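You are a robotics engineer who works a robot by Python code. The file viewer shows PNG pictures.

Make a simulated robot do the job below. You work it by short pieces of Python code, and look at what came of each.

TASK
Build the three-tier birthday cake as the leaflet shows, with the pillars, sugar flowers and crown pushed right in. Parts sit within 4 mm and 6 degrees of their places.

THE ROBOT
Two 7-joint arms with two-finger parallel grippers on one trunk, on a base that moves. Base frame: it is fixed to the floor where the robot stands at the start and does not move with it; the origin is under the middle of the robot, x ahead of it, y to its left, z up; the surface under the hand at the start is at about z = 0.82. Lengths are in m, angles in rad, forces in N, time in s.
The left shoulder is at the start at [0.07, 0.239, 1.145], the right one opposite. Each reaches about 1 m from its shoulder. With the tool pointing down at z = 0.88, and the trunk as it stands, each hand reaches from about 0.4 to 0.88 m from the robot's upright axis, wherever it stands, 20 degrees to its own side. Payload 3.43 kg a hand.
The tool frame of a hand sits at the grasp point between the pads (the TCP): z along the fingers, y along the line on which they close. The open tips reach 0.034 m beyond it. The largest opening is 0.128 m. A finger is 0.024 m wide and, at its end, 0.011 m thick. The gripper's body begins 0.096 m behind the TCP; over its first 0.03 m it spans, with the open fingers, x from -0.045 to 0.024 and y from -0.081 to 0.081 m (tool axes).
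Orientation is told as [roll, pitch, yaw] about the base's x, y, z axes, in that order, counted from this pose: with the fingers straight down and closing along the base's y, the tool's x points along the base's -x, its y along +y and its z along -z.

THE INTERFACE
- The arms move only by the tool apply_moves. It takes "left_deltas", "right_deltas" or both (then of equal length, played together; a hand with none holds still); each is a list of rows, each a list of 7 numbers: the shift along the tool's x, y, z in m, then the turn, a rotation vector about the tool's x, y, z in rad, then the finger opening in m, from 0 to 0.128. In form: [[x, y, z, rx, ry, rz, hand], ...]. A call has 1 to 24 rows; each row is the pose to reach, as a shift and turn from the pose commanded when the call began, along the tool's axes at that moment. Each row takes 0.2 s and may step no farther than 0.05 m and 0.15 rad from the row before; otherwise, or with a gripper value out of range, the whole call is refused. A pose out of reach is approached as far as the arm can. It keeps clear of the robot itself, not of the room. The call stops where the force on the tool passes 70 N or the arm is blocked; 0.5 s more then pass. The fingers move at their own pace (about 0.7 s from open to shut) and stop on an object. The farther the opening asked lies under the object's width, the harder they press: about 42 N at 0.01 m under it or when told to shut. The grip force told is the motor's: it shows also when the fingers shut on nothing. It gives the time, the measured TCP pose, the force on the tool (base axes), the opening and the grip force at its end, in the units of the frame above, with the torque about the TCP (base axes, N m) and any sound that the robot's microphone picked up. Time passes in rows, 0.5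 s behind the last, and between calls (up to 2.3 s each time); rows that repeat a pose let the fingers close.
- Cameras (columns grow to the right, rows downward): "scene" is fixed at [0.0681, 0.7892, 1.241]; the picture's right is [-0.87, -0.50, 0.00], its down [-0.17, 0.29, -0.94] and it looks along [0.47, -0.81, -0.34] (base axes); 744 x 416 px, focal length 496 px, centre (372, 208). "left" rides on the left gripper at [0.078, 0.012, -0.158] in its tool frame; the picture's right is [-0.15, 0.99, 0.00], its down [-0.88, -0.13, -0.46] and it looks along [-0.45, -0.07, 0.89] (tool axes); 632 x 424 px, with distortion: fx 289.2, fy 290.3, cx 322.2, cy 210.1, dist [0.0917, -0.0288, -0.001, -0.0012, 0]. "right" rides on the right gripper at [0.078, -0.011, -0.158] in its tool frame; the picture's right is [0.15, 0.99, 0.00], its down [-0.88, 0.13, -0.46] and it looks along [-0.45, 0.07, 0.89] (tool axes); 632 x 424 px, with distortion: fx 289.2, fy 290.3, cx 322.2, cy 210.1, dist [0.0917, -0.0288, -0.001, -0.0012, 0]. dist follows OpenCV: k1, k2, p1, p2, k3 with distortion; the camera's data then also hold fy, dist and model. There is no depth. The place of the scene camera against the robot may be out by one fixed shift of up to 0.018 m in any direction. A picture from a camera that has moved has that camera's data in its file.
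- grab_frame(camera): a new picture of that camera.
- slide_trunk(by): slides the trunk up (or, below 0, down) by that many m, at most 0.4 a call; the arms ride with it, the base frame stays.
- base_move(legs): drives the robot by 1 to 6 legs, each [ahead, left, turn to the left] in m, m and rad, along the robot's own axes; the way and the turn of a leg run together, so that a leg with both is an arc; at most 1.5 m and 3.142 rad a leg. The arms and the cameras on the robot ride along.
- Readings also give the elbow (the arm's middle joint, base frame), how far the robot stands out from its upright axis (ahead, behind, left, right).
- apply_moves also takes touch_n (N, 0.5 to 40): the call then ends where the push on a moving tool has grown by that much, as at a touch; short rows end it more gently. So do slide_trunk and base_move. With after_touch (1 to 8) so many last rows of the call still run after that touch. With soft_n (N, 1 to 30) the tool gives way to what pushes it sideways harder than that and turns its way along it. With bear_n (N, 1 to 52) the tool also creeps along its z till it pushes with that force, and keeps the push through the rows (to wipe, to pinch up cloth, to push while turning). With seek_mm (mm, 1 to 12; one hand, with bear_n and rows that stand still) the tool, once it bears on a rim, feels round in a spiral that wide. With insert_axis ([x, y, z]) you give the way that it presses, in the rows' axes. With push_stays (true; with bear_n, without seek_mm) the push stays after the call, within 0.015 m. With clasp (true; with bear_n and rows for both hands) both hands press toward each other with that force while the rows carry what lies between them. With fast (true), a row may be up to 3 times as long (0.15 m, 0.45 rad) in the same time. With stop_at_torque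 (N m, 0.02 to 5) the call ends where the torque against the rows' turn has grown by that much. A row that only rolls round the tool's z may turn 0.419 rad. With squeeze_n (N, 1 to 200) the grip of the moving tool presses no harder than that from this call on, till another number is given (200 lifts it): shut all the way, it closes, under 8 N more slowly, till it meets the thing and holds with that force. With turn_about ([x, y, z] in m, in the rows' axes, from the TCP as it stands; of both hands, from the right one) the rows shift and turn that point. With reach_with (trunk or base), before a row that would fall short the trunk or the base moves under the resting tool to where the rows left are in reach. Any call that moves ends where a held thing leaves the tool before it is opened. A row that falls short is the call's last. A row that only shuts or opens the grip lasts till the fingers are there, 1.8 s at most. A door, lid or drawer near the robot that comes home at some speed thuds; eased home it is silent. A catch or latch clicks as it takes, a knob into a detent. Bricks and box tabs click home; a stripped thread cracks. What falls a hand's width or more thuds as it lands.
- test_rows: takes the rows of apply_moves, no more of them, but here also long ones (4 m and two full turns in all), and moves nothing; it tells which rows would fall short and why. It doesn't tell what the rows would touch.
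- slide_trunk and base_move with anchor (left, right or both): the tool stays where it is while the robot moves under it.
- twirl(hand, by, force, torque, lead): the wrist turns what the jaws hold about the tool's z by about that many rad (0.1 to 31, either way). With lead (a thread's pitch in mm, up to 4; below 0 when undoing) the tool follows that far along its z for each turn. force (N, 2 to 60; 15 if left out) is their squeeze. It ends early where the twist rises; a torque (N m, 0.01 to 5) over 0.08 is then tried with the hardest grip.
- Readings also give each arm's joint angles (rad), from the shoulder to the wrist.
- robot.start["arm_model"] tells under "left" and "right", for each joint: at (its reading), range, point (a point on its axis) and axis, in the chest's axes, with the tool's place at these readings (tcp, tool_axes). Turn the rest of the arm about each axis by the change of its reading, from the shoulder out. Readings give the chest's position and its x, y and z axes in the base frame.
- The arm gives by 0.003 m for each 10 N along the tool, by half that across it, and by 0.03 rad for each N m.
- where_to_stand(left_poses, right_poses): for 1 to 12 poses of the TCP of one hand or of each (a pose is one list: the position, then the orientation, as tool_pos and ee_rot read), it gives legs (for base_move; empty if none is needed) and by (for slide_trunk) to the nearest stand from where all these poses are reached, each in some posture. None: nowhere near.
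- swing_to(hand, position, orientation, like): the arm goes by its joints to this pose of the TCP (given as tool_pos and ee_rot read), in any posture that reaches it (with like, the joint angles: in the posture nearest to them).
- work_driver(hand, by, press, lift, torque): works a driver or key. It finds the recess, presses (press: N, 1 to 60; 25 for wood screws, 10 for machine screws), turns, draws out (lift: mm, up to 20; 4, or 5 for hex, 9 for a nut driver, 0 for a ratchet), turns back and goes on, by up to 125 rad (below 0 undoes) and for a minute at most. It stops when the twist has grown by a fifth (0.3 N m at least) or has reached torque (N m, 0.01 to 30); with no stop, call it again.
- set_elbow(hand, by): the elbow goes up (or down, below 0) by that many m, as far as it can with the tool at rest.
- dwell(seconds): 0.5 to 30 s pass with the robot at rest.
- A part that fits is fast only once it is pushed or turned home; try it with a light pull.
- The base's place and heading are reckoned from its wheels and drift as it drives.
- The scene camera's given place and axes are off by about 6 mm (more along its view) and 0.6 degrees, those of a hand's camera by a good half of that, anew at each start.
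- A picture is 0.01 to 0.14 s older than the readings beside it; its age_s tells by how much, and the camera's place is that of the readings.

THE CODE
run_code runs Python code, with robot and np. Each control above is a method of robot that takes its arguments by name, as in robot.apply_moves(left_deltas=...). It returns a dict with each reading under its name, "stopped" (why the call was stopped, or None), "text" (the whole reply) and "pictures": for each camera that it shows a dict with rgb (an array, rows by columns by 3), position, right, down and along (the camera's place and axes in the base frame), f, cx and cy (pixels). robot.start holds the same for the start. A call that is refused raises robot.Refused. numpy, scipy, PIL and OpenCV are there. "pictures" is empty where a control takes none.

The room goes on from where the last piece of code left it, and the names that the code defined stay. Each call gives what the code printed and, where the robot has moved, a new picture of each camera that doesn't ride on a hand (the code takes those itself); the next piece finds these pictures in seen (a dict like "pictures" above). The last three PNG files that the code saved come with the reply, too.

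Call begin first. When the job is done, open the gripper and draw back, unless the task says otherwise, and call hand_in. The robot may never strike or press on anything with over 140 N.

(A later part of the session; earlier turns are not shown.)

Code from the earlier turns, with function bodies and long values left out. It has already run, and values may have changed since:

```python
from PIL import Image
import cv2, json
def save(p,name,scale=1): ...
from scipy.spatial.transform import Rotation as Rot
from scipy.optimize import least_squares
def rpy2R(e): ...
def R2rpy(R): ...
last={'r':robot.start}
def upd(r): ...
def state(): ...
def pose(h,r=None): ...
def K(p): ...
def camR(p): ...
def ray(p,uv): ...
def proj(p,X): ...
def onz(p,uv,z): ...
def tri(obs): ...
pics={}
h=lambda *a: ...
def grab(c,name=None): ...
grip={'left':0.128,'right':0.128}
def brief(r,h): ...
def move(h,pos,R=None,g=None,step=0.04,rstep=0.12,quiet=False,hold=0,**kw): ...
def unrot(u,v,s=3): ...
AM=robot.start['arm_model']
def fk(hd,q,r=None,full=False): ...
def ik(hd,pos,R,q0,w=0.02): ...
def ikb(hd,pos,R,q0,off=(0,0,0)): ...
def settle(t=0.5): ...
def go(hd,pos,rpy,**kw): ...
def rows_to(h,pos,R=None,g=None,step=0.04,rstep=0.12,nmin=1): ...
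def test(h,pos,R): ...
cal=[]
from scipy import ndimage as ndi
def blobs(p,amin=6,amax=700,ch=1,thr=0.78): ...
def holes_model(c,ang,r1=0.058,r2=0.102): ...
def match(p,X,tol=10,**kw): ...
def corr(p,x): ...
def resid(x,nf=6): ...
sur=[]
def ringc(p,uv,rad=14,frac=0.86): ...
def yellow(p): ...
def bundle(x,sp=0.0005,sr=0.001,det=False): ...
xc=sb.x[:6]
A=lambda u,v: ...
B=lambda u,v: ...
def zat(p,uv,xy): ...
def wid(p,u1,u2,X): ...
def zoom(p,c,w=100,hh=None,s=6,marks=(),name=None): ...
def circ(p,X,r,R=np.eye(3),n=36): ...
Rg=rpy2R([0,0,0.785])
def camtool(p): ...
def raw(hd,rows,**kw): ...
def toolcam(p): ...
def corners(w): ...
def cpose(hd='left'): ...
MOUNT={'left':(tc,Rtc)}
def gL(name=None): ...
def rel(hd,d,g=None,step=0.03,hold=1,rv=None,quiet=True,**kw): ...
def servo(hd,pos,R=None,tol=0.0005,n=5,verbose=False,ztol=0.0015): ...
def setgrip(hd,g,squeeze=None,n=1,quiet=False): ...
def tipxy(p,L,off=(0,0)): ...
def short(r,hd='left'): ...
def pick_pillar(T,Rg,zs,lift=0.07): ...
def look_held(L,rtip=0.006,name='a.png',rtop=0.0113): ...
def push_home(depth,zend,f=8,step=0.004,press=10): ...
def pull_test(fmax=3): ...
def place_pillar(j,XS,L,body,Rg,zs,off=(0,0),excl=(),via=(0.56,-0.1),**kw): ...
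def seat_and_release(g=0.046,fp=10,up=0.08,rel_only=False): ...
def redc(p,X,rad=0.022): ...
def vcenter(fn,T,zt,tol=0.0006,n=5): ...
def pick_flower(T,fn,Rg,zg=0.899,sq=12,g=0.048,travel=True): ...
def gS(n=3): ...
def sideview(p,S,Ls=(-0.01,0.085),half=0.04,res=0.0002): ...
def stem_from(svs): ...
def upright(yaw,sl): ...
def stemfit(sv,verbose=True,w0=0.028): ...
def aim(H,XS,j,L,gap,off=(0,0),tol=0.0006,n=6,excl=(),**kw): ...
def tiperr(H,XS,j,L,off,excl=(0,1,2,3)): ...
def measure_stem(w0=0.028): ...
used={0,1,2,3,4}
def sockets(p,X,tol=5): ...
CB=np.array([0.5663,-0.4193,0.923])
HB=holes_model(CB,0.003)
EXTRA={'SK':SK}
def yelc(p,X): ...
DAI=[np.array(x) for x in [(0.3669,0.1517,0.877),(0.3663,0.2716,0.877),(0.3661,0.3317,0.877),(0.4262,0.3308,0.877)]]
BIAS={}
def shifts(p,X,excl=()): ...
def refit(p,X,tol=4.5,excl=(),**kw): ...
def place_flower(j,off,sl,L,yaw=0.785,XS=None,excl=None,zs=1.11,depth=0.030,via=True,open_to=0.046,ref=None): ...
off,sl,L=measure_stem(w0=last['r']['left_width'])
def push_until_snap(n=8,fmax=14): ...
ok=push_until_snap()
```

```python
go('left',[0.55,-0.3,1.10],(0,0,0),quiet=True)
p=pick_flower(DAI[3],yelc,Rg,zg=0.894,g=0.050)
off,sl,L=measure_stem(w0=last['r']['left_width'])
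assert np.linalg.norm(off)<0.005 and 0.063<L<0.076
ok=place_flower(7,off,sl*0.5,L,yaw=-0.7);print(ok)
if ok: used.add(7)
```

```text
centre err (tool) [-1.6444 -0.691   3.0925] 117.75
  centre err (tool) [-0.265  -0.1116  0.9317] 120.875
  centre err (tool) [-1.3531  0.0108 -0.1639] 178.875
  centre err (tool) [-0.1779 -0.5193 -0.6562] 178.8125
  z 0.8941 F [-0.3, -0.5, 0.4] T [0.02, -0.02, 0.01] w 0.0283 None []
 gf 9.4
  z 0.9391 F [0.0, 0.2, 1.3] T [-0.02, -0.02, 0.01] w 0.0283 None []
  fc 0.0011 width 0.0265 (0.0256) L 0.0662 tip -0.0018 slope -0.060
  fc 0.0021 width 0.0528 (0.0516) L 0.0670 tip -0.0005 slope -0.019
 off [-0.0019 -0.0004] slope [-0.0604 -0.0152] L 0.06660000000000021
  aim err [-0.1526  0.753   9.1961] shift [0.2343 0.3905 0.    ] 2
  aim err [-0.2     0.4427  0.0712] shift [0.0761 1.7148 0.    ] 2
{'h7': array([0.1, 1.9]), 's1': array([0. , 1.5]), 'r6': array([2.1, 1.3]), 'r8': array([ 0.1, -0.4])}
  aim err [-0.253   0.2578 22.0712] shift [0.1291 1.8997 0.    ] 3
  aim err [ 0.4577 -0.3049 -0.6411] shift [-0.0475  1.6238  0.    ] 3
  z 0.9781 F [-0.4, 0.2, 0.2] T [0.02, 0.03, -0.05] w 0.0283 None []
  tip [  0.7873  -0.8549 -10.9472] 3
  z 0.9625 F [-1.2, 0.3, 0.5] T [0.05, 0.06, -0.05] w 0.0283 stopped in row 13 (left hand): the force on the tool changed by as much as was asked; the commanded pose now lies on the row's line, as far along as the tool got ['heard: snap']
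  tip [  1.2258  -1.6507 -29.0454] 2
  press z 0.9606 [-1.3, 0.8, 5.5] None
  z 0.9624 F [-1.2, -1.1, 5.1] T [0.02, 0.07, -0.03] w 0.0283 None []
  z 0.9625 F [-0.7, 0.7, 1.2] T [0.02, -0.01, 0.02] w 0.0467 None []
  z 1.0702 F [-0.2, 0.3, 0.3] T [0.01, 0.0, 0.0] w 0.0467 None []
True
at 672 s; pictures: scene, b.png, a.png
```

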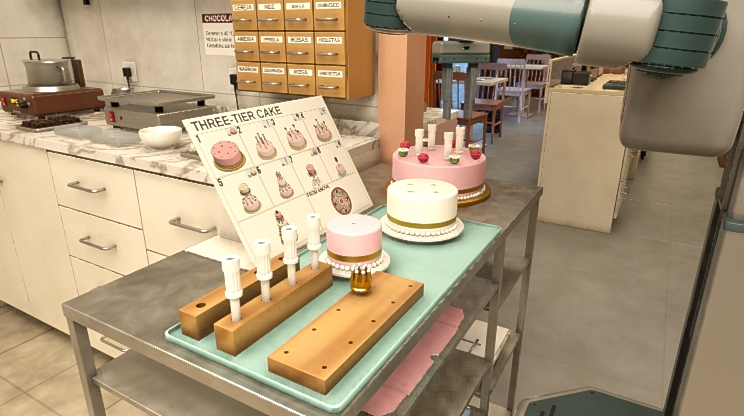

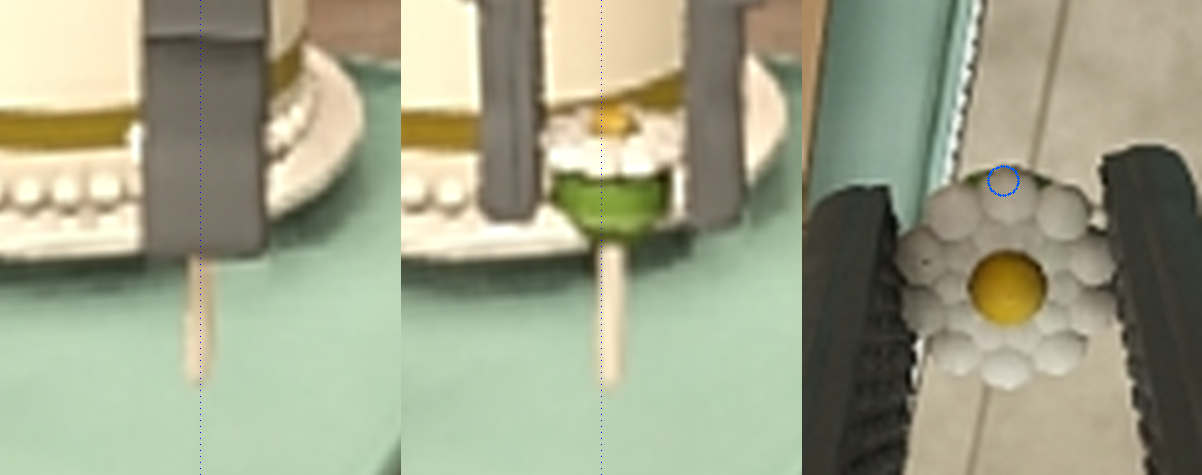

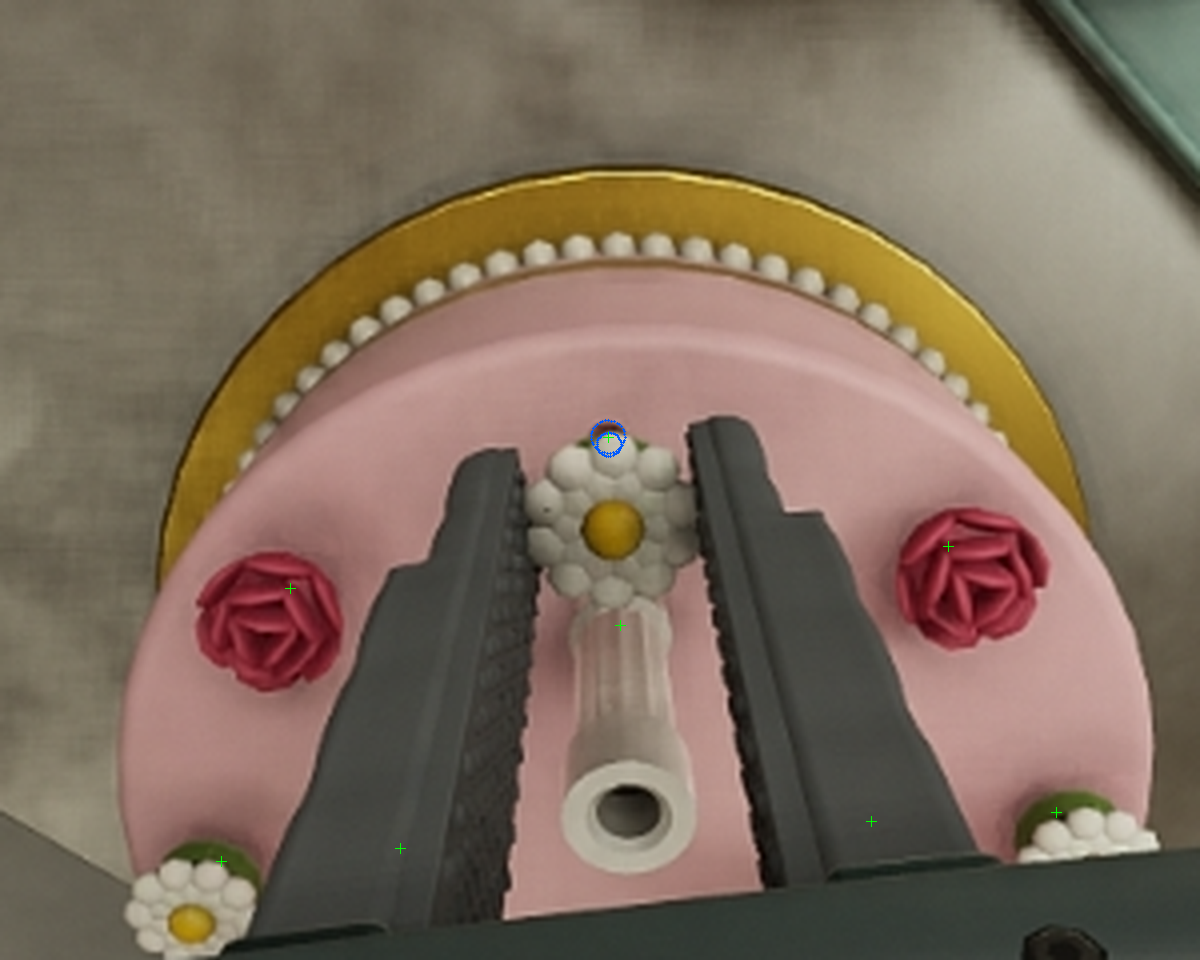

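```python
LV=[]
for pp,e in [((0.555,-0.42,1.11),(0,0,0.0)),((0.565,-0.42,1.09),(0,0,-0.9)),((0.555,-0.40,1.10),(0,0,1.2)),((0.53,-0.28,1.16),(0,0,0)),((0.49,-0.13,1.04),(0,0,0)),((0.48,-0.12,1.06),(0,0,1.4)),((0.46,-0.10,1.05),(0,0,-0.8))]:
    go('left',pp,e,g=0.128,quiet=True,hold=2);settle();LV.append(grab('left'))
go('left',(0.46,0.12,1.12),(0,0,0.785),quiet=True)
RV=[]
for pp,e in [((0.555,-0.43,1.11),(0,0,0.0)),((0.565,-0.42,1.09),(0,0,0.9)),((0.555,-0.43,1.10),(0,0,-1.2)),((0.54,-0.43,1.10),(0,-0.35,0)),((0.53,-0.28,1.16),(0,0,0)),((0.49,-0.13,1.06),(0,0,0)),((0.48,-0.13,1.06),(0,0,-1.3)),((0.49,-0.16,1.07),(0.4,0,0))]:
    try:
        go('right',pp,e,g=0.128,quiet=True,hold=2);settle();RV.append(grab('right'))
    except RuntimeError as ex: print(pp,ex)
ims=[c['rgb'] for c in LV+RV]
while len(ims)%4: ims.append(ims[0]*0)
Image.fromarray(np.vstack([np.hstack(ims[i:i+4]) for i in range(0,len(ims),4)])).resize((1896,318*(len(ims)//4))).save('a.png')
save(LV[0],'b.png',2)
```

```text
at 725 s; pictures: scene, a.png, b.png
```

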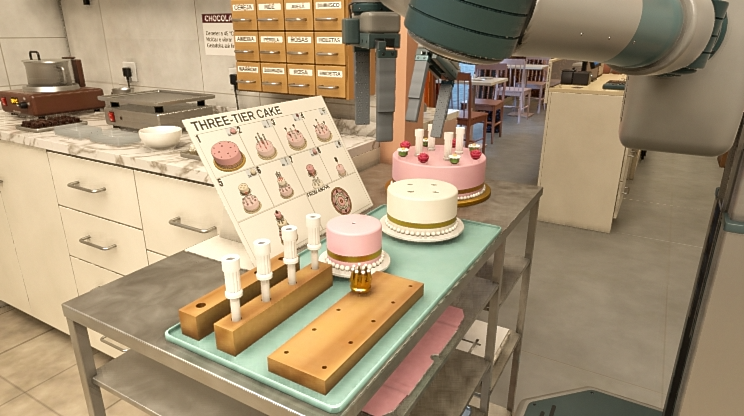

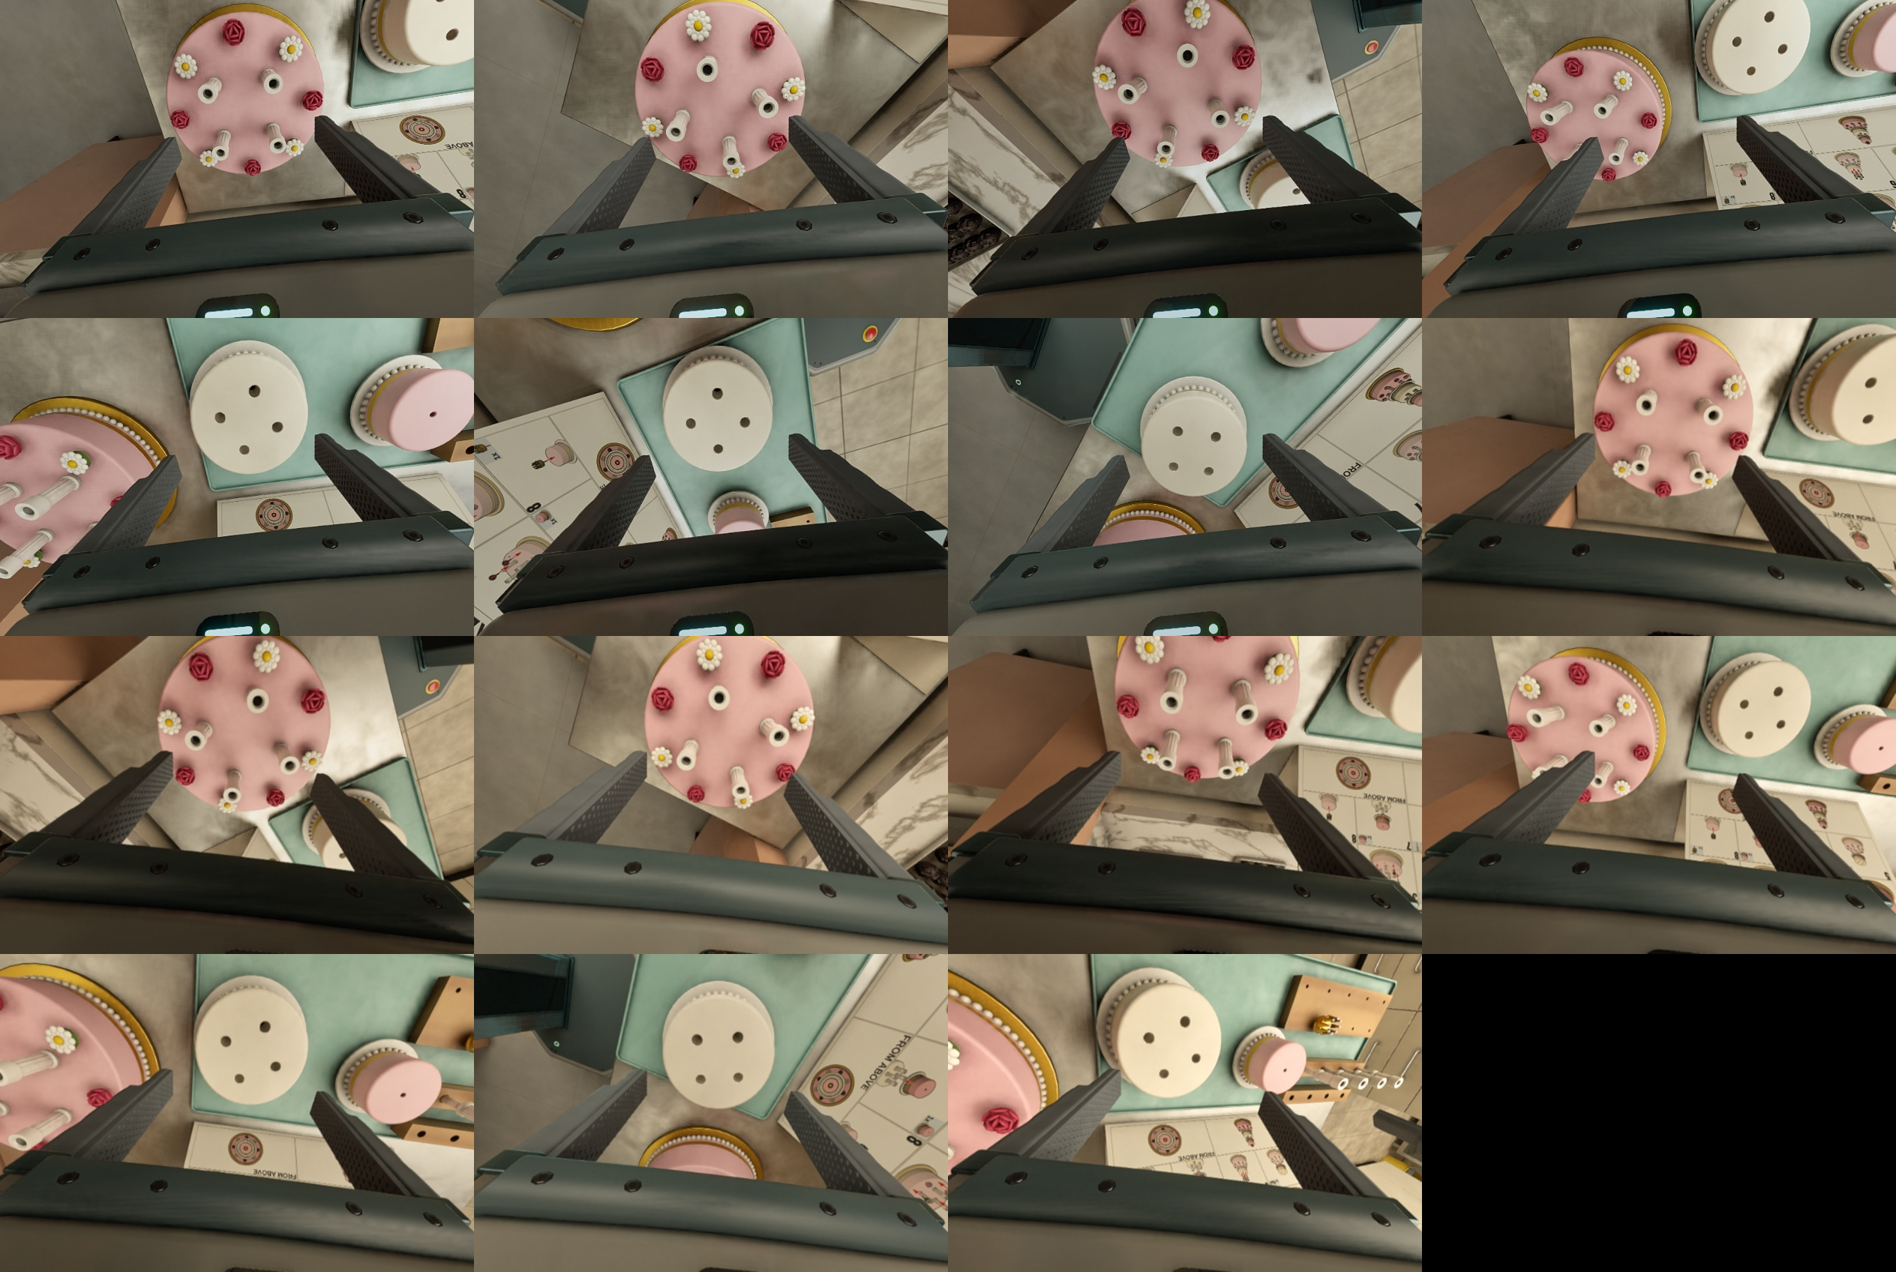

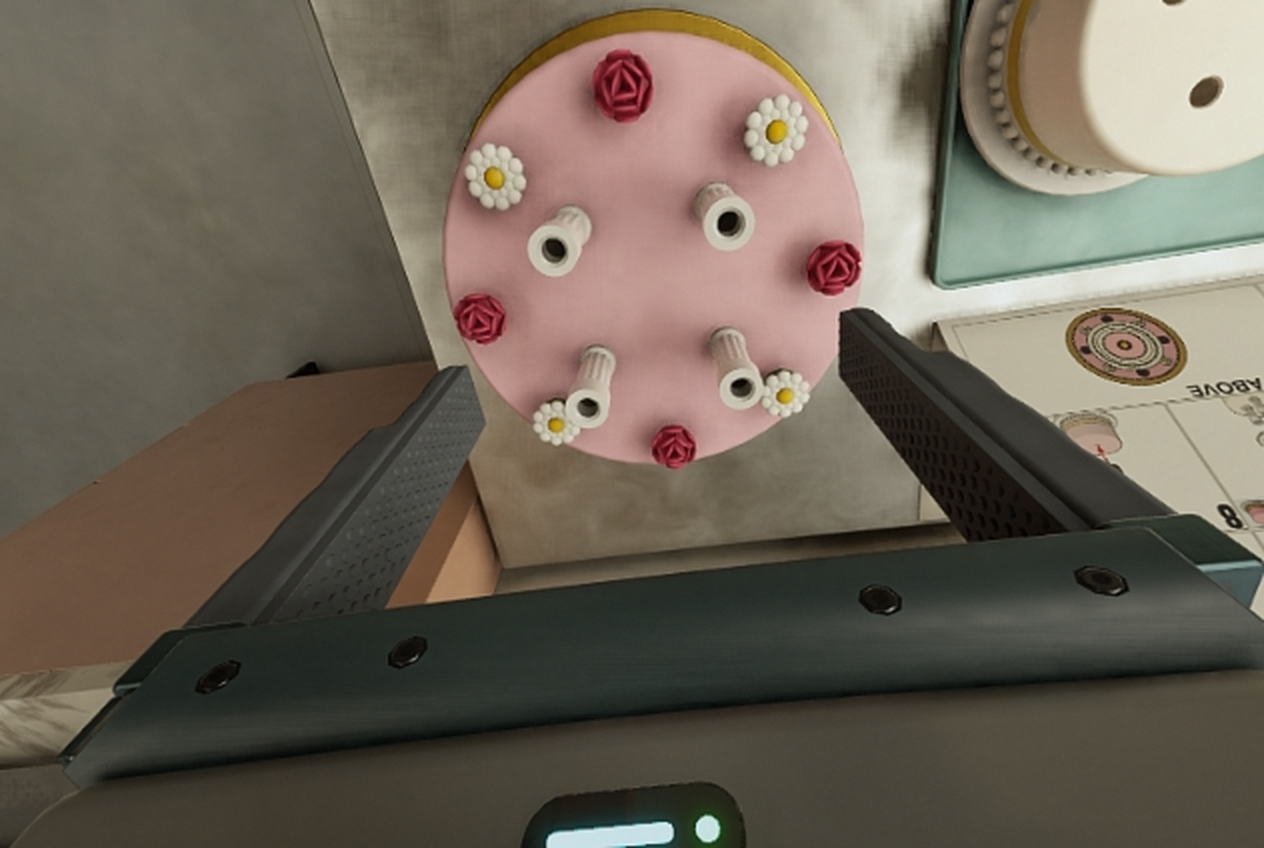

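```python
def yel2(p,X,tol=7):
    c=proj(p,X)[0]
    if not(18<c[0]<612 and 18<c[1]<290): return None
    rad=16;u0,v0=int(c[0]),int(c[1]);up=4
    im=cv2.resize(p['rgb'][v0-rad:v0+rad+1,u0-rad:u0+rad+1],None,fx=up,fy=up,interpolation=cv2.INTER_CUBIC).astype(float)
    m=(im[...,2]<0.52*im[...,0])&(im[...,1]>0.65*im[...,0])&(im[...,0]>60)
    lab,n=ndi.label(ndi.binary_fill_holes(m));ae=cv2.contourArea(circ(p,X,0.005).astype(np.float32))
    for l in range(1,n+1):
        ys,xs=np.nonzero(lab==l);a=len(xs)/16
        if not 0.65<a/ae<1.6: continue
        u=np.array([(xs.mean()+.5)/up-.5+u0-rad,(ys.mean()+.5)/up-.5+v0-rad])
        if np.linalg.norm(u-c)<tol: return u
    return None
def midholes(c,ang,r=0.0368): return np.array([[c[0]+r*np.cos(ang+k*np.pi/2),c[1]+r*np.sin(ang+k*np.pi/2),c[2]] for k in range(4)])
def model(x):
    hb=holes_model(x[:3],x[3]);out={'h%d'%j:hb[j] for j in range(12)}
    for j in range(4): out['s%d'%j]=hb[j]+[0,0,x[4]]
    for j in (5,7,9,11): out['d%d'%j]=hb[j]+[0,0,x[5]]
    mh=midholes(x[6:9],x[9],x[10])
    for j in range(4): out['m%d'%j]=mh[j]
    out['t']=x[11:14]
    return out
xm=np.r_[CB,0.003,0.069,0.018,0.4777,-0.1238,0.927,np.radians(-17.7),0.0368,0.5067,0.1044,0.913]
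def observe(p,M,early=False,tol=7):
    o=[]
    if early:
        for j,u,a in match(p,np.array([M['h%d'%j] for j in range(12)]),tol): o.append(('h%d'%j,u))
    else:
        for j,u,a in sockets(p,np.array([M['s%d'%j] for j in range(4)]),tol): o.append(('s%d'%j,u))
        for j in (5,7,9,11):
            u=yel2(p,M['d%d'%j],tol)
            if u is not None: o.append(('d%d'%j,u))
    ks=['m0','m1','m2','m3','t']
    for j,u,a in match(p,np.array([M[k] for k in ks]),tol): o.append((ks[j],u))
    return o
VV=[(0,p,True) for p in cal+sur[:3]]+[(0,p,False) for p in LV]+[(1,p,False) for p in RV]
xr=np.zeros(6)
for it in range(2):
    M=model(xm)
    OB=[observe(corr(p,[xc,xr][c]),M,e,7 if it==0 else 4) for c,p,e in VV];print([len(o) for o in OB])
    def res(x):
        M=model(x[:14]);cs=[x[14:20],x[20:26]];V=x[26:].reshape(-1,6);out=[]
        for (c,p,e),o,v in zip(VV,OB,V):
            if o: out.append(((proj(corr(p,cs[c]+v),[M[k] for k,u in o])-np.array([u for k,u in o]))/0.25).ravel())
        out.append((V/np.array([0.0008]*3+[0.0007]*3)).ravel())
        return np.concatenate(out)
    s2=least_squares(res,np.r_[xm,xc,xr,np.zeros(6*len(VV))],x_scale=0.001,loss='soft_l1',max_nfev=25)
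    xm=s2.x[:14];xr=s2.x[20:26];xc2=s2.x[14:20]
    print(xm,'\n',xc2,xc,'\n',xr,np.sqrt(np.mean(s2.fun**2)))
print(s2.x[26:].reshape(-1,6).std(0))
abr=[camtool(c) for c in RV];tcr=np.mean([a for a,b in abr],0);Rtcr=Rot.from_matrix([b for a,b in abr]).mean().as_matrix();print(tcr)
```

```text
[13, 11, 11, 12, 14, 12, 10, 12, 12, 15, 14, 5, 9, 8, 8, 10, 7, 4, 4, 10, 8, 8, 6, 11, 7, 4, 5]
[ 0.5668 -0.4195  0.9202 -0.0001  0.0688  0.0216  0.4787 -0.1237  0.9199 -0.3068  0.037   0.5078  0.1029  0.9115] 
 [-0.0026 -0.0008  0.0006  0.0002 -0.0026  0.0015] [-0.0025 -0.0006 -0.002  -0.0015 -0.0012 -0.0005] 
 [-0.0017 -0.0007  0.0074  0.0027 -0.0023 -0.0007] 0.5297415164998637
[13, 11, 11, 12, 14, 12, 10, 12, 10, 15, 14, 5, 9, 8, 8, 10, 6, 4, 4, 10, 8, 8, 7, 11, 7, 4, 5]
[ 0.5668 -0.4195  0.9201 -0.0001  0.0687  0.0215  0.4787 -0.1237  0.9199 -0.3069  0.037   0.5078  0.1029  0.9115] 
 [-0.0026 -0.0009  0.0006  0.0002 -0.0026  0.0016] [-0.0025 -0.0006 -0.002  -0.0015 -0.0012 -0.0005] 
 [-0.0018 -0.0007  0.0075  0.0029 -0.002  -0.0005] 0.5328676421687338
[0.0007 0.0006 0.0005 0.0002 0.0003 0.0004]
[ 0.0772 -0.0119 -0.1589]
at 725 s; pictures: none, as the robot has not moved
```

```python
xc_old=xc.copy();xc=xc2.copy()
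MOUNT['right']=(tcr,Rtcr);CORR={'left':xc,'right':xr}
def gC(hd,name=None):
    p0=robot.grab_frame(camera=hd)['pictures'][hd];t,Rm=MOUNT[hd]
    R=camR(p0)@Rm.T;p0['tp']=p0['position']-R@t;p0['tR']=R
    p=corr(p0,CORR[hd])
    if name: pics[name]=p
    return p
Vp=s2.x[26:].reshape(-1,6)
VC=[corr(p,[xc,xr][c]+v) for (c,p,e),v in zip(VV,Vp)]
def radial_edges(p,C,r0,feat,angs,span=0.008,thr=None):
    "edge along radial lines on the plane of C; feat(rgb) falls outward"
    rs=r0+np.linspace(-span,span,81);out=[]
    f=feat(p['rgb'].astype(np.float32))
    for a in angs:
        X=np.array(C)+rs[:,None]*np.array([np.cos(a),np.sin(a),0]);uv=proj(p,X).astype(np.float32)
        if uv.min()<2 or uv[:,0].max()>629 or uv[:,1].max()>300: continue
        v=cv2.remap(f,uv[:,0][None],uv[:,1][None],cv2.INTER_LINEAR)[0]
        g=-np.gradient(ndi.gaussian_filter1d(v,2));k=g.argmax()
        if k<6 or k>74: continue
        lo,hi=np.median(v[min(k+8,78):]),np.median(v[:max(k-8,2)])
        if thr is not None and not thr(hi,lo): continue
        w=np.clip(g-0.5*g[k],0,None)*(np.abs(np.arange(81)-k)<10);kk=(w@np.arange(81))/w.sum()
        out.append((a,np.interp(kk,np.arange(81),rs),np.array([np.interp(kk,np.arange(81),uv[:,0]),np.interp(kk,np.arange(81),uv[:,1])])))
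    return out
teal=lambda im:(im[...,0]-im[...,1])/(im[...,1]+5)
for C,r0,nm in [(np.r_[xm[6:8],0.837],0.092,'mid'),(np.r_[xm[11:13],0.837],0.066,'top')]:
    E=[]
    for p in VC[9:19]:
        for a,rr,u in radial_edges(p,C,r0,teal,np.arange(0,6.28,0.1),thr=lambda hi,lo:0.0<hi<0.16 and lo<-0.1):
            E.append((p,u))
    D=np.array([ray(p,u)[0] for p,u in E]);P0=np.array([p['position'] for p,u in E])
    def rs_(x):
        o=[]
        for z in (x[3],x[3]-x[4]):
            X=P0+D*((z-P0[:,2])/D[:,2])[:,None];o.append(np.linalg.norm(X[:,:2]-x[:2],axis=1)-x[2])
        return np.minimum(*o)/0.0003
    s=least_squares(rs_,[C[0],C[1],r0,0.839,0.004],loss='cauchy',x_scale=0.001);print(nm,len(E),s.x,np.median(np.abs(s.fun))*0.3)
    if nm=='mid': PM=s.x
    else: PT=s.x
p=VC[16];zoom(p,proj(p,np.r_[xm[6:8],0.88])[0]+[90,20],400,230,4,[circ(p,np.r_[PM[:2],PM[3]],PM[2],n=90),circ(p,xm[6:9],0.075,n=90),circ(p,np.r_[PT[:2],PT[3]],PT[2],n=90),circ(p,xm[11:14],0.05,n=90)],'a.png');
```

```text
mid 238 [ 0.4789 -0.1241  0.092   0.8397  0.0059] 0.17176004590598037
top 204 [0.5081 0.103  0.0661 0.8399 0.0041] 0.19033034893826964
at 725 s; pictures: a.png
```

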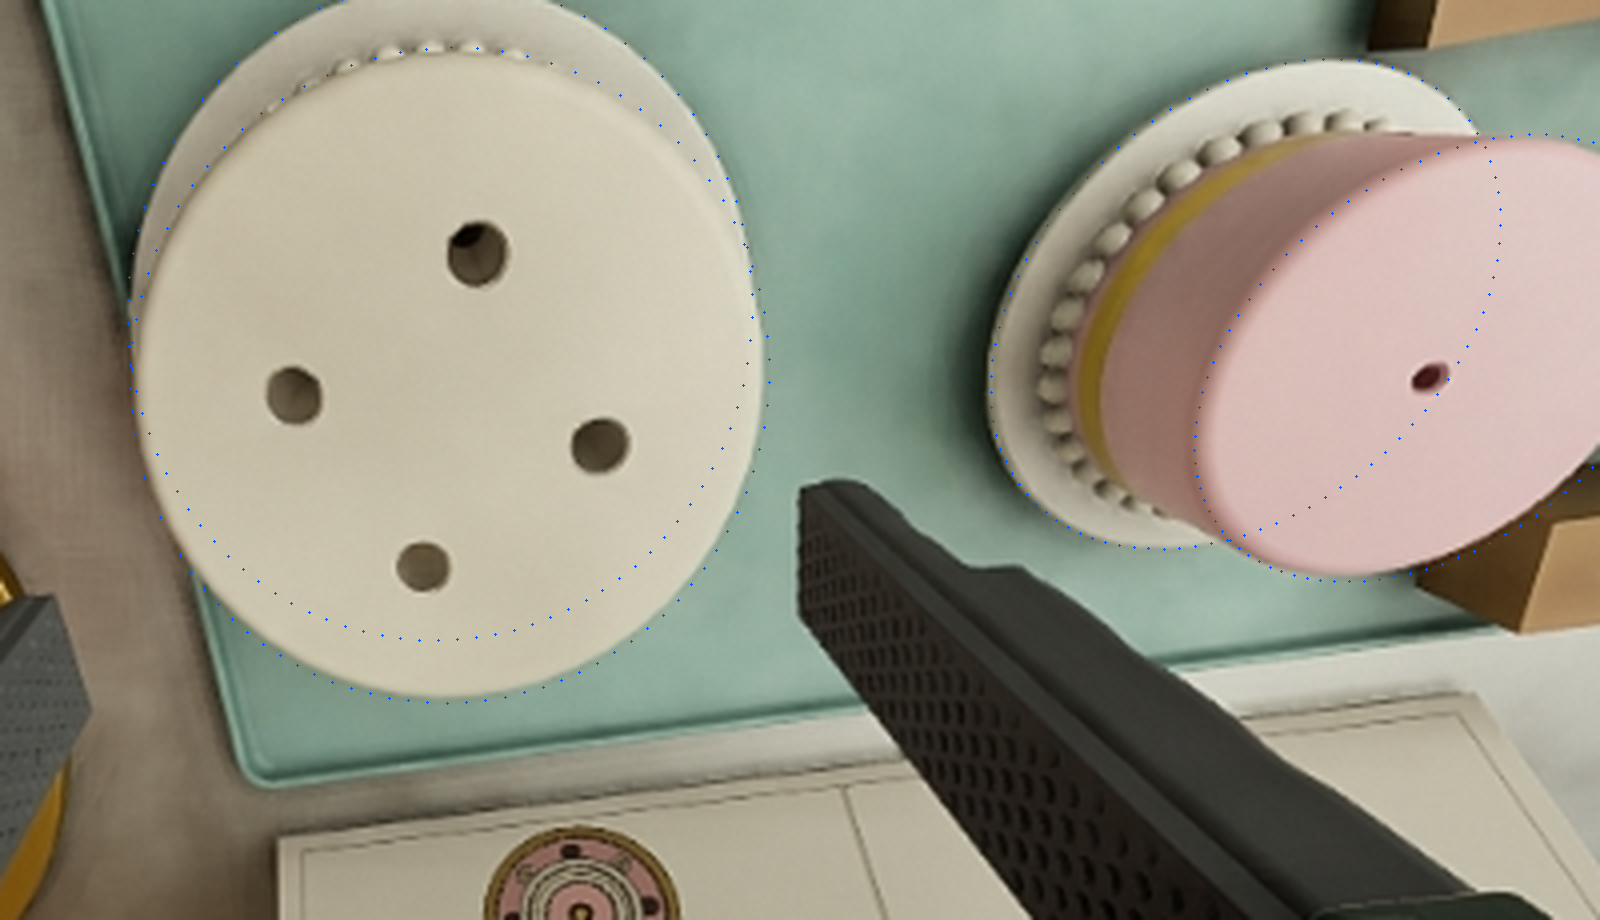

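```python
TH=np.radians(30);W=0.080
def clasp_pose(hd,C,phi,extra=0.0,th=TH,w=W):
    u=np.array([-np.sin(phi),np.cos(phi),0])*(1 if hd=='left' else -1);Z=np.array([0,0,1.])
    z=-u*np.sin(th)-Z*np.cos(th);x=-u*np.cos(th)+Z*np.sin(th);R=np.c_[x,np.cross(z,x),z]
    corner=np.array(C)+u*(np.sqrt(0.075**2-(w/2)**2)+extra)
    return corner-0.012*x-0.034*z,R
C0=np.array([0.4788,-0.1239,0.885]);C1=np.array([0.5668,-0.4195,0.885+0.155])
DPH=np.radians(-45)-xm[9]+xm[3];print(np.degrees(DPH))
for ph0 in (0.24,0.0,0.48):
  for hd in ('left','right'):
    q=np.array(last['r'][hd+'_joint angles']);rg=np.array(AM[hd]['range'])
    for C,ph in [(C0,ph0),(C0+[0,0,0.19],ph0),((C0+C1)/2*[1,1,0]+[0,0,1.075],ph0+DPH/2),(C1+[0,0,0.035],ph0+DPH),(C1,ph0+DPH)]:
        P,R=clasp_pose(hd,C,ph);q,e=ik(hd,P,R,q)
        print(ph0,hd,P,q.round(2),'%.3f'%e,'margin %.2f'%np.min(np.minimum(q-rg[:,0],rg[:,1]-q)))
```

```text
-27.42064694684242
0.24 left [ 0.4572 -0.0357  0.9084] [ 1.17  1.23 -1.5   2.23 -1.67  0.92 -0.39] 0.001 margin 0.28
0.24 left [ 0.4572 -0.0357  1.0984] [ 1.51  1.25 -1.29  2.28 -1.29  1.25 -0.3 ] 0.000 margin 0.23
0.24 left [ 0.5227 -0.1809  1.0984] [ 1.54  0.81 -1.34  2.05 -1.33  1.26 -0.33] 0.000 margin 0.46
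0.24 left [ 0.5883 -0.3312  1.0984] [ 1.55  0.39 -1.37  1.63 -1.3   1.33 -0.58] 0.000 margin 0.68
0.24 left [ 0.5883 -0.3312  1.0634] [ 1.5   0.39 -1.39  1.64 -1.34  1.29 -0.59] 0.000 margin 0.72
0.24 right [ 0.5004 -0.2121  0.9084] [ 1.88  0.14 -2.37  1.86 -0.92  0.3  -0.73] 0.001 margin 0.19
0.24 right [ 0.5004 -0.2121  1.0984] [ 2.14  0.27 -2.14  1.9  -0.72  0.62 -0.73] 0.000 margin 0.42
0.24 right [ 0.5229 -0.3625  1.0984] [ 2.26  0.57 -2.34  2.05 -0.79  0.59 -0.69] 0.000 margin 0.23
0.24 right [ 0.5453 -0.5078  1.0984] [ 2.38  0.86 -2.52  2.05 -0.85  0.68 -0.7 ] 0.000 margin 0.05
0.24 right [ 0.5453 -0.5078  1.0634] [ 2.31  0.86 -2.52  2.06 -0.93  0.63 -0.67] 0.000 margin 0.05
0.0 left [ 0.4788 -0.0331  0.9084] [ 1.23  1.16 -1.51  2.08 -1.46  1.01 -0.77] 0.000 margin 0.43
0.0 left [ 0.4788 -0.0331  1.0984] [ 1.54  1.18 -1.34  2.13 -1.17  1.32 -0.63] 0.000 margin 0.39
0.0 left [ 0.5443 -0.1835  1.0984] [ 1.56  0.74 -1.38  1.88 -1.2   1.33 -0.68] 0.000 margin 0.63
0.0 left [ 0.6086 -0.3389  1.0984] [ 1.57  0.3  -1.4   1.42 -1.18  1.43 -0.93] 0.000 margin 0.58
0.0 left [ 0.6086 -0.3389  1.0634] [ 1.53  0.31 -1.42  1.43 -1.21  1.39 -0.95] 0.000 margin 0.62
0.0 right [ 0.4788 -0.2147  0.9084] [ 1.51  0.38 -1.86  2.01 -1.83  0.79  0.13] 0.001 margin 0.50
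0.0 right [ 0.4788 -0.2147  1.0984] [ 1.77  0.42 -1.63  2.06 -1.43  0.98  0.08] 0.000 margin 0.45
0.0 right [ 0.5013 -0.3599  1.0984] [ 1.8   0.77 -1.66  2.21 -1.46  1.01  0.11] 0.000 margin 0.31
0.0 right [ 0.525  -0.5001  1.0984] [ 1.81  1.09 -1.68  2.2  -1.43  1.07  0.02] 0.000 margin 0.31
0.0 right [ 0.525  -0.5001  1.0634] [ 1.75  1.1  -1.71  2.22 -1.51  1.01  0.03] 0.000 margin 0.30
0.48 left [ 0.4369 -0.0433  0.9084] [ 1.06  1.26 -1.42  2.38 -1.95  0.93  0.04] 0.001 margin 0.14
0.48 left [ 0.4369 -0.0433  1.0984] [ 1.44  1.27 -1.18  2.43 -1.44  1.25  0.08] 0.000 margin 0.08
0.48 left [ 0.5011 -0.1835  1.0984] [ 1.48  0.83 -1.26  2.21 -1.5   1.28  0.05] 0.000 margin 0.30
0.48 left [ 0.5667 -0.3287  1.0984] [ 1.5   0.43 -1.3   1.82 -1.47  1.31 -0.2 ] 0.000 margin 0.70
0.48 left [ 0.5667 -0.3287  1.0634] [ 1.45  0.44 -1.33  1.83 -1.52  1.27 -0.21] 0.000 margin 0.69
0.48 right [ 0.5207 -0.2045  0.9084] [ 1.7   0.22 -2.11  1.67 -0.98  0.68 -0.99] 0.000 margin 0.45
0.48 right [ 0.5207 -0.2045  1.0984] [ 1.96  0.28 -1.94  1.72 -0.79  0.92 -0.94] 0.000 margin 0.63
0.48 right [ 0.5445 -0.3599  1.0984] [ 2.03  0.63 -2.06  1.88 -0.85  0.9  -0.89] 0.000 margin 0.51
0.48 right [ 0.5669 -0.5103  1.0984] [ 2.1   0.92 -2.15  1.88 -0.9   0.99 -0.9 ] 0.000 margin 0.42
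0.48 right [ 0.5669 -0.5103  1.0634] [ 2.05  0.92 -2.17  1.89 -0.93  0.93 -0.91] 0.000 margin 0.40
at 725 s; pictures: none, as the robot has not moved
```

```python
PH0=0.24
P,R=clasp_pose('right',C0+[0,0,0.16],PH0,0.015);go('right',P,R,g=W,quiet=False,hold=2)
P,R=clasp_pose('left',C0+[0,0,0.16],PH0,0.015);r=go('left',P,R,g=W,quiet=False,hold=2)
print(r['left_joint angles'],r['right_joint angles'],r['left_elbow'],r['right_elbow'])
a=gC('left');b=gC('right')
Image.fromarray(np.hstack([a['rgb'],b['rgb']])).resize((1896,636)).save('a.png')
```

```text
right t 727.5 pos [ 0.5057 -0.2261  1.0678] rpy [ 0.002  0.53  -1.328] F [0.0, 0.5, -0.8] T [0.0, 0.01, 0.0] w 0.0803 gf 0.0 stop None
left t 730.7 pos [ 0.4548 -0.0201  1.0708] rpy [0.005 0.52  1.813] F [-0.8, -0.1, 0.5] T [-0.01, -0.02, -0.04] w 0.0828 gf 0.0 stop None
[1.518, 1.297, -1.395, 2.292, -1.319, 1.185, -0.363] [2.047, 0.326, -2.105, 1.93, -0.895, 0.628, -0.639] [0.2131, 0.3537, 1.2422] [0.4478, -0.6403, 1.4181]
at 731 s; pictures: scene, a.png
```

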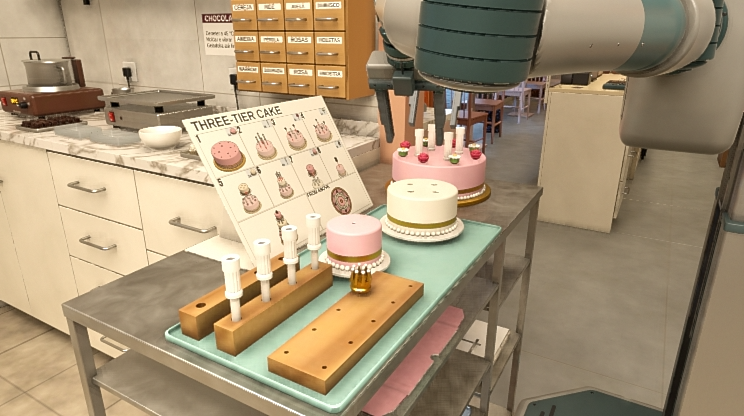

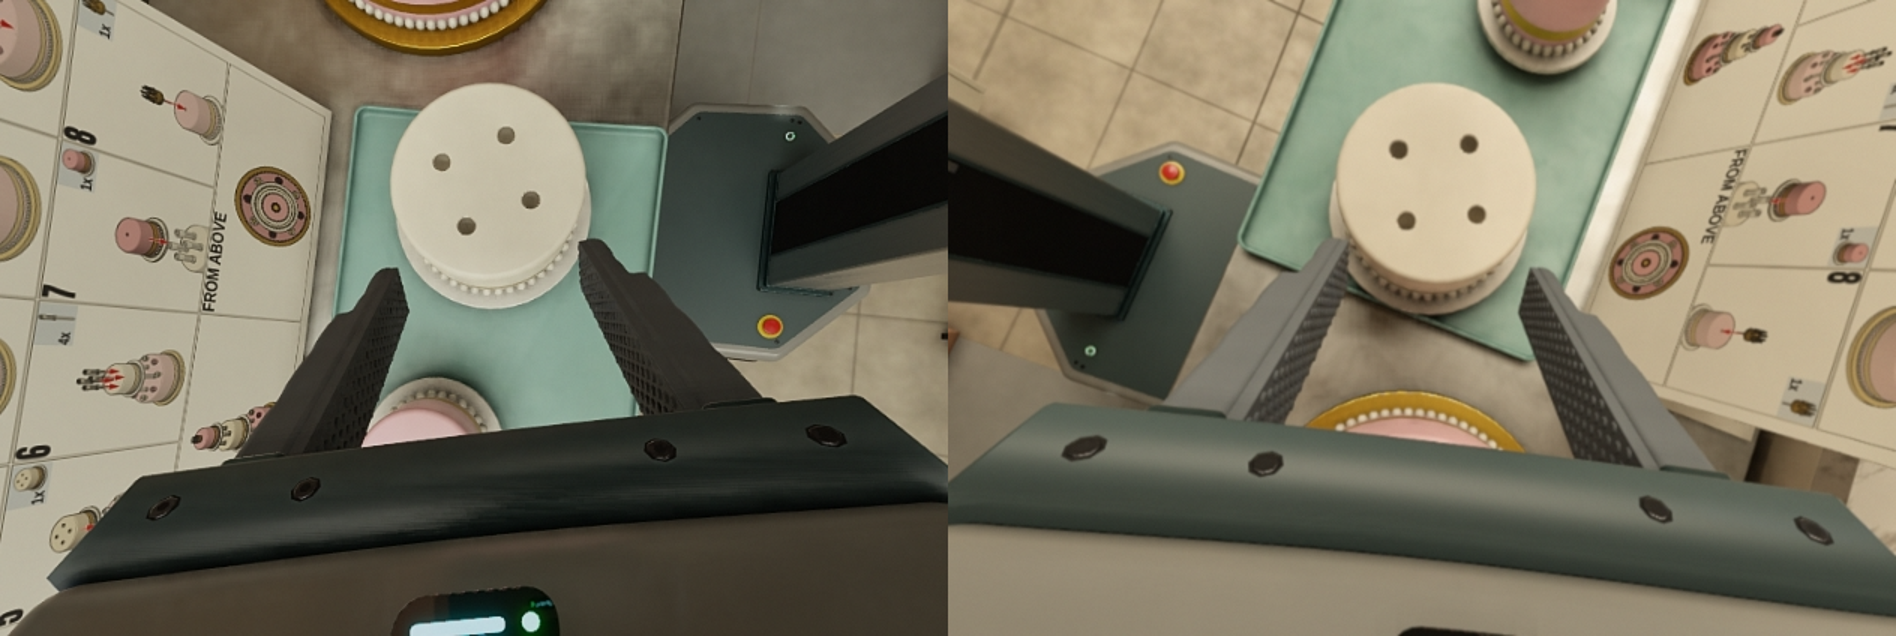

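```python
def rows2(dL,dR,rvL=None,rvR=None,step=0.02,rstep=0.06,hold=1,n=None):
    out={}
    if n is None:
        n=int(max(1,np.ceil(max(np.linalg.norm(dL),np.linalg.norm(dR))/step),np.ceil(max(0 if rvL is None else np.linalg.norm(rvL),0 if rvR is None else np.linalg.norm(rvR))/rstep)))
    for hd,d,rv in (('left',dL,rvL),('right',dR,rvR)):
        R=pose(hd)[1];dl=R.T@np.array(d,float);rl=np.zeros(3) if rv is None else R.T@np.array(rv,float)
        rows=[[float(v) for v in list(dl*(i+1)/n)+list(rl*(i+1)/n)+[grip[hd]]] for i in range(n)]
        out[hd+'_deltas']=rows+[rows[-1]]*hold
    return out
def rel2(dL,dR,rvL=None,rvR=None,step=0.02,rstep=0.06,hold=1,n=None,**kw):
    return upd(robot.apply_moves(**rows2(dL,dR,rvL,rvR,step,rstep,hold,n),**kw))
def short2(r):
    print('  L',r['left_tool_pos'],r['left_ft_force'],r['left_width'],' R',r['right_tool_pos'],r['right_ft_force'],r['right_width'],r['stopped'],r.get('heard'))
def servo2(C,phi,extra,n=3,tol=0.001,**kw):
    for i in range(n+1):
        d={};rv={}
        for hd in ('left','right'):
            P,R=clasp_pose(hd,C,phi,extra);p,Rc=cpose(hd);d[hd]=P-p;rv[hd]=Rot.from_matrix(R@Rc.T).as_rotvec()
        print('  err',d['left']*1000,d['right']*1000,rv['left'],rv['right'])
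        if i==n or (max(np.linalg.norm(v) for v in d.values())<tol and max(np.linalg.norm(v) for v in rv.values())<0.008): break
        f=lambda v:v*(1 if np.linalg.norm(v)>0.002 else (0.7 if np.linalg.norm(v)>tol*0.7 else 0))
        g=lambda v:v*0.8 if np.linalg.norm(v)>0.007 else None
        r=rel2(f(d['left']),f(d['right']),g(rv['left']),g(rv['right']),hold=2,**kw)
        if r['stopped']: print(r['stopped']);break
setgrip('left',0.09,200);setgrip('left',W,200,n=3);setgrip('right',W,200,n=2)
servo2(C0+[0,0,0.06],PH0,0.012,n=1)
r=rel2([0,0,-0.06],[0,0,-0.06],step=0.01,touch_n=5);short2(r)
servo2(C0,PH0,0.012,n=3)
a=gC('left');b=gC('right')
Image.fromarray(np.hstack([a['rgb'],b['rgb']])).resize((1896,636)).save('a.png')
```

```text
left t 732.0 pos [ 0.4561 -0.0217  1.071 ] rpy [0.003 0.519 1.813] F [-0.7, 0.0, 0.2] T [0.01, 0.01, 0.0] w 0.0899 gf 0.0 stop None
left t 733.0 pos [ 0.4563 -0.022   1.0708] rpy [0.002 0.521 1.812] F [0.0, 0.4, 0.1] T [-0.02, 0.04, 0.01] w 0.0797 gf 0.1 stop None
right t 733.5 pos [ 0.5057 -0.2264  1.0677] rpy [ 0.001  0.529 -1.33 ] F [-0.7, 0.9, 0.3] T [0.02, 0.03, 0.01] w 0.0803 gf 0.1 stop None
  err [  -1.0972   -1.2536 -101.8843] [ -1.3385   0.9741 -98.9219] [-0.0018 -0.0046 -0.0005] [-0.0052 -0.0011  0.0009]
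  err [0.8749 0.8325 1.6144] [ 0.9596  0.6146 -0.6093] [-0.002  -0.0044  0.0005] [-0.0043 -0.001   0.0001]
  L [0.4535, -0.0237, 0.9074] [0.7, 1.0, 0.8] 0.0797  R [0.5027, -0.2242, 0.908] [0.9, -0.3, 0.2] 0.0803 None None
  err [-0.8033  0.6182 -0.2699] [ 0.9253  0.2317 -0.6911] [-0.0042 -0.004  -0.0014] [-0.0036 -0.0019 -0.0008]
  err [-1.0422  0.2588 -0.2674] [-0.479   0.1689 -1.0193] [-0.004  -0.0044 -0.0012] [-0.0057 -0.0024 -0.0005]
  err [ 0.5013 -0.7581  2.1826] [0.0371 0.3433 2.1825] [-0.0008 -0.0028  0.001 ] [-0.0041  0.0003 -0.0004]
  err [-0.2475  1.1571 -1.4036] [-0.9029  0.2579 -0.917 ] [-0.0019 -0.0031  0.0007] [-0.0052 -0.0017 -0.001 ]
at 741 s; pictures: scene, a.png
```

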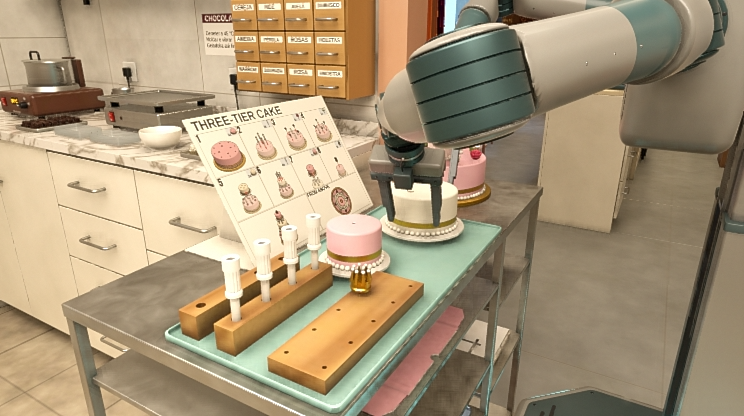

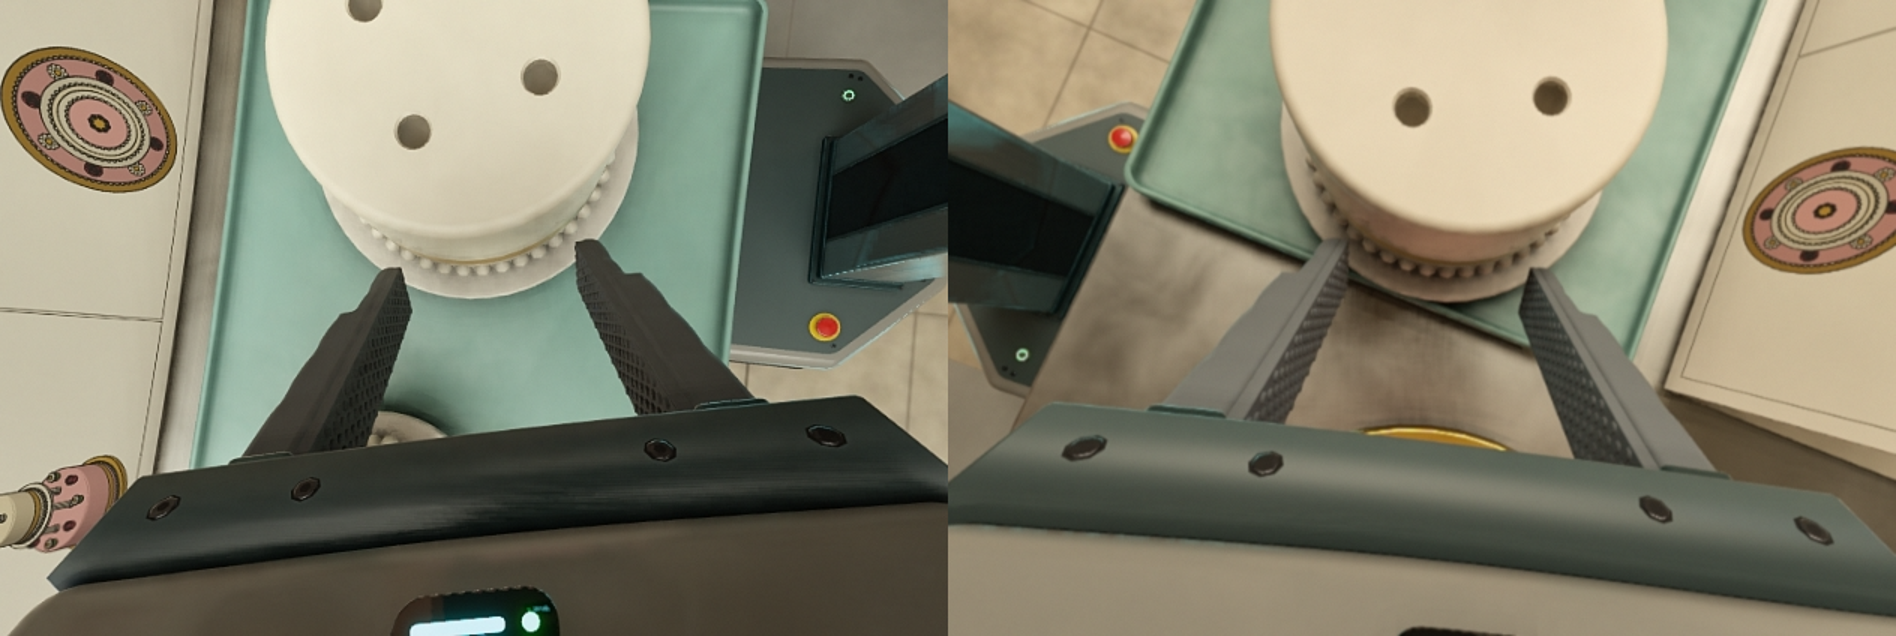

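```python
u0=np.array([-np.sin(PH0),np.cos(PH0),0])
r=rel2(-u0*0.011,u0*0.011,step=0.002,touch_n=3,hold=2);short2(r)
FCL=12
def mid_point():
    pl,Rl=pose('left');pr,Rr=pose('right')
    return (pl+Rl@[0.012,0,0.034]+pr+Rr@[0.012,0,0.034])/2
def carry(d,rv=None,step=0.02,rstep=0.05,hold=1,n=None,f=None,about=None,**kw):
    pr,Rr=pose('right');m=mid_point() if about is None else np.array(about)
    return upd(robot.apply_moves(**rows2(d,d,rv,rv,step,rstep,hold,n),clasp=True,bear_n=f or FCL,turn_about=[float(v) for v in Rr.T@(m-pr)],**kw))
r=carry([0,0,0],hold=10);print(r['text'])
a=gC('left');b=gC('right')
Image.fromarray(np.hstack([a['rgb'],b['rgb']])).resize((1896,636)).save('a.png')
```

```text
L [0.456, -0.0337, 0.9094] [0.6, 0.1, -0.3] 0.0797  R [0.5006, -0.2139, 0.9109] [-0.5, 0.2, 0.6] 0.0803 None None
time: 745.6
left_tool_pos: [0.4587, -0.0426, 0.9099]
left_ee_rot: [0.001, 0.511, 1.811]
left_ft_force: [-3.0, 7.1, 1.5]
left_mean force: [-1.55, 6.92, 0.94]
left_torque: [0.2, 0.21, -0.33]
left_width: 0.0803
left_finger_force: 1.5
left_joint angles: [1.229, 1.213, -1.56, 2.25, -1.7, 0.916, -0.342]
left_elbow: [0.2371, 0.343, 1.1809]
right_tool_pos: [0.4991, -0.2071, 0.9098]
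right_ee_rot: [0.002, 0.519, -1.332]
right_ft_force: [1.0, -8.5, 1.5]
right_mean force: [1.8, -7.97, 1.07]
right_torque: [-0.17, 0.03, 0.25]
right_width: 0.0808
right_finger_force: 1.2
right_joint angles: [1.852, 0.166, -2.314, 1.866, -1.101, 0.353, -0.564]
right_elbow: [0.4853, -0.5712, 1.3405]
left joints allow a turn about the tool's z of: [2.618, -3.316]
right joints allow a turn about the tool's z of: [4.538, -2.618]
trunk travel left (down, up): [-0.722, 0.218]
robot x, y, heading: [-0.0007, -0.2913, 0.001]
stands out: [0.585, 0.299, 0.703, 0.359]
chest position: [0.0031, -0.2876, 1.2426]
chest axes: [[1.0, 0.0042, -0.0037], [-0.0042, 1.0, -0.0013], [0.0037, 0.0013, 1.0]]
at 746 s; pictures: scene, a.png
```

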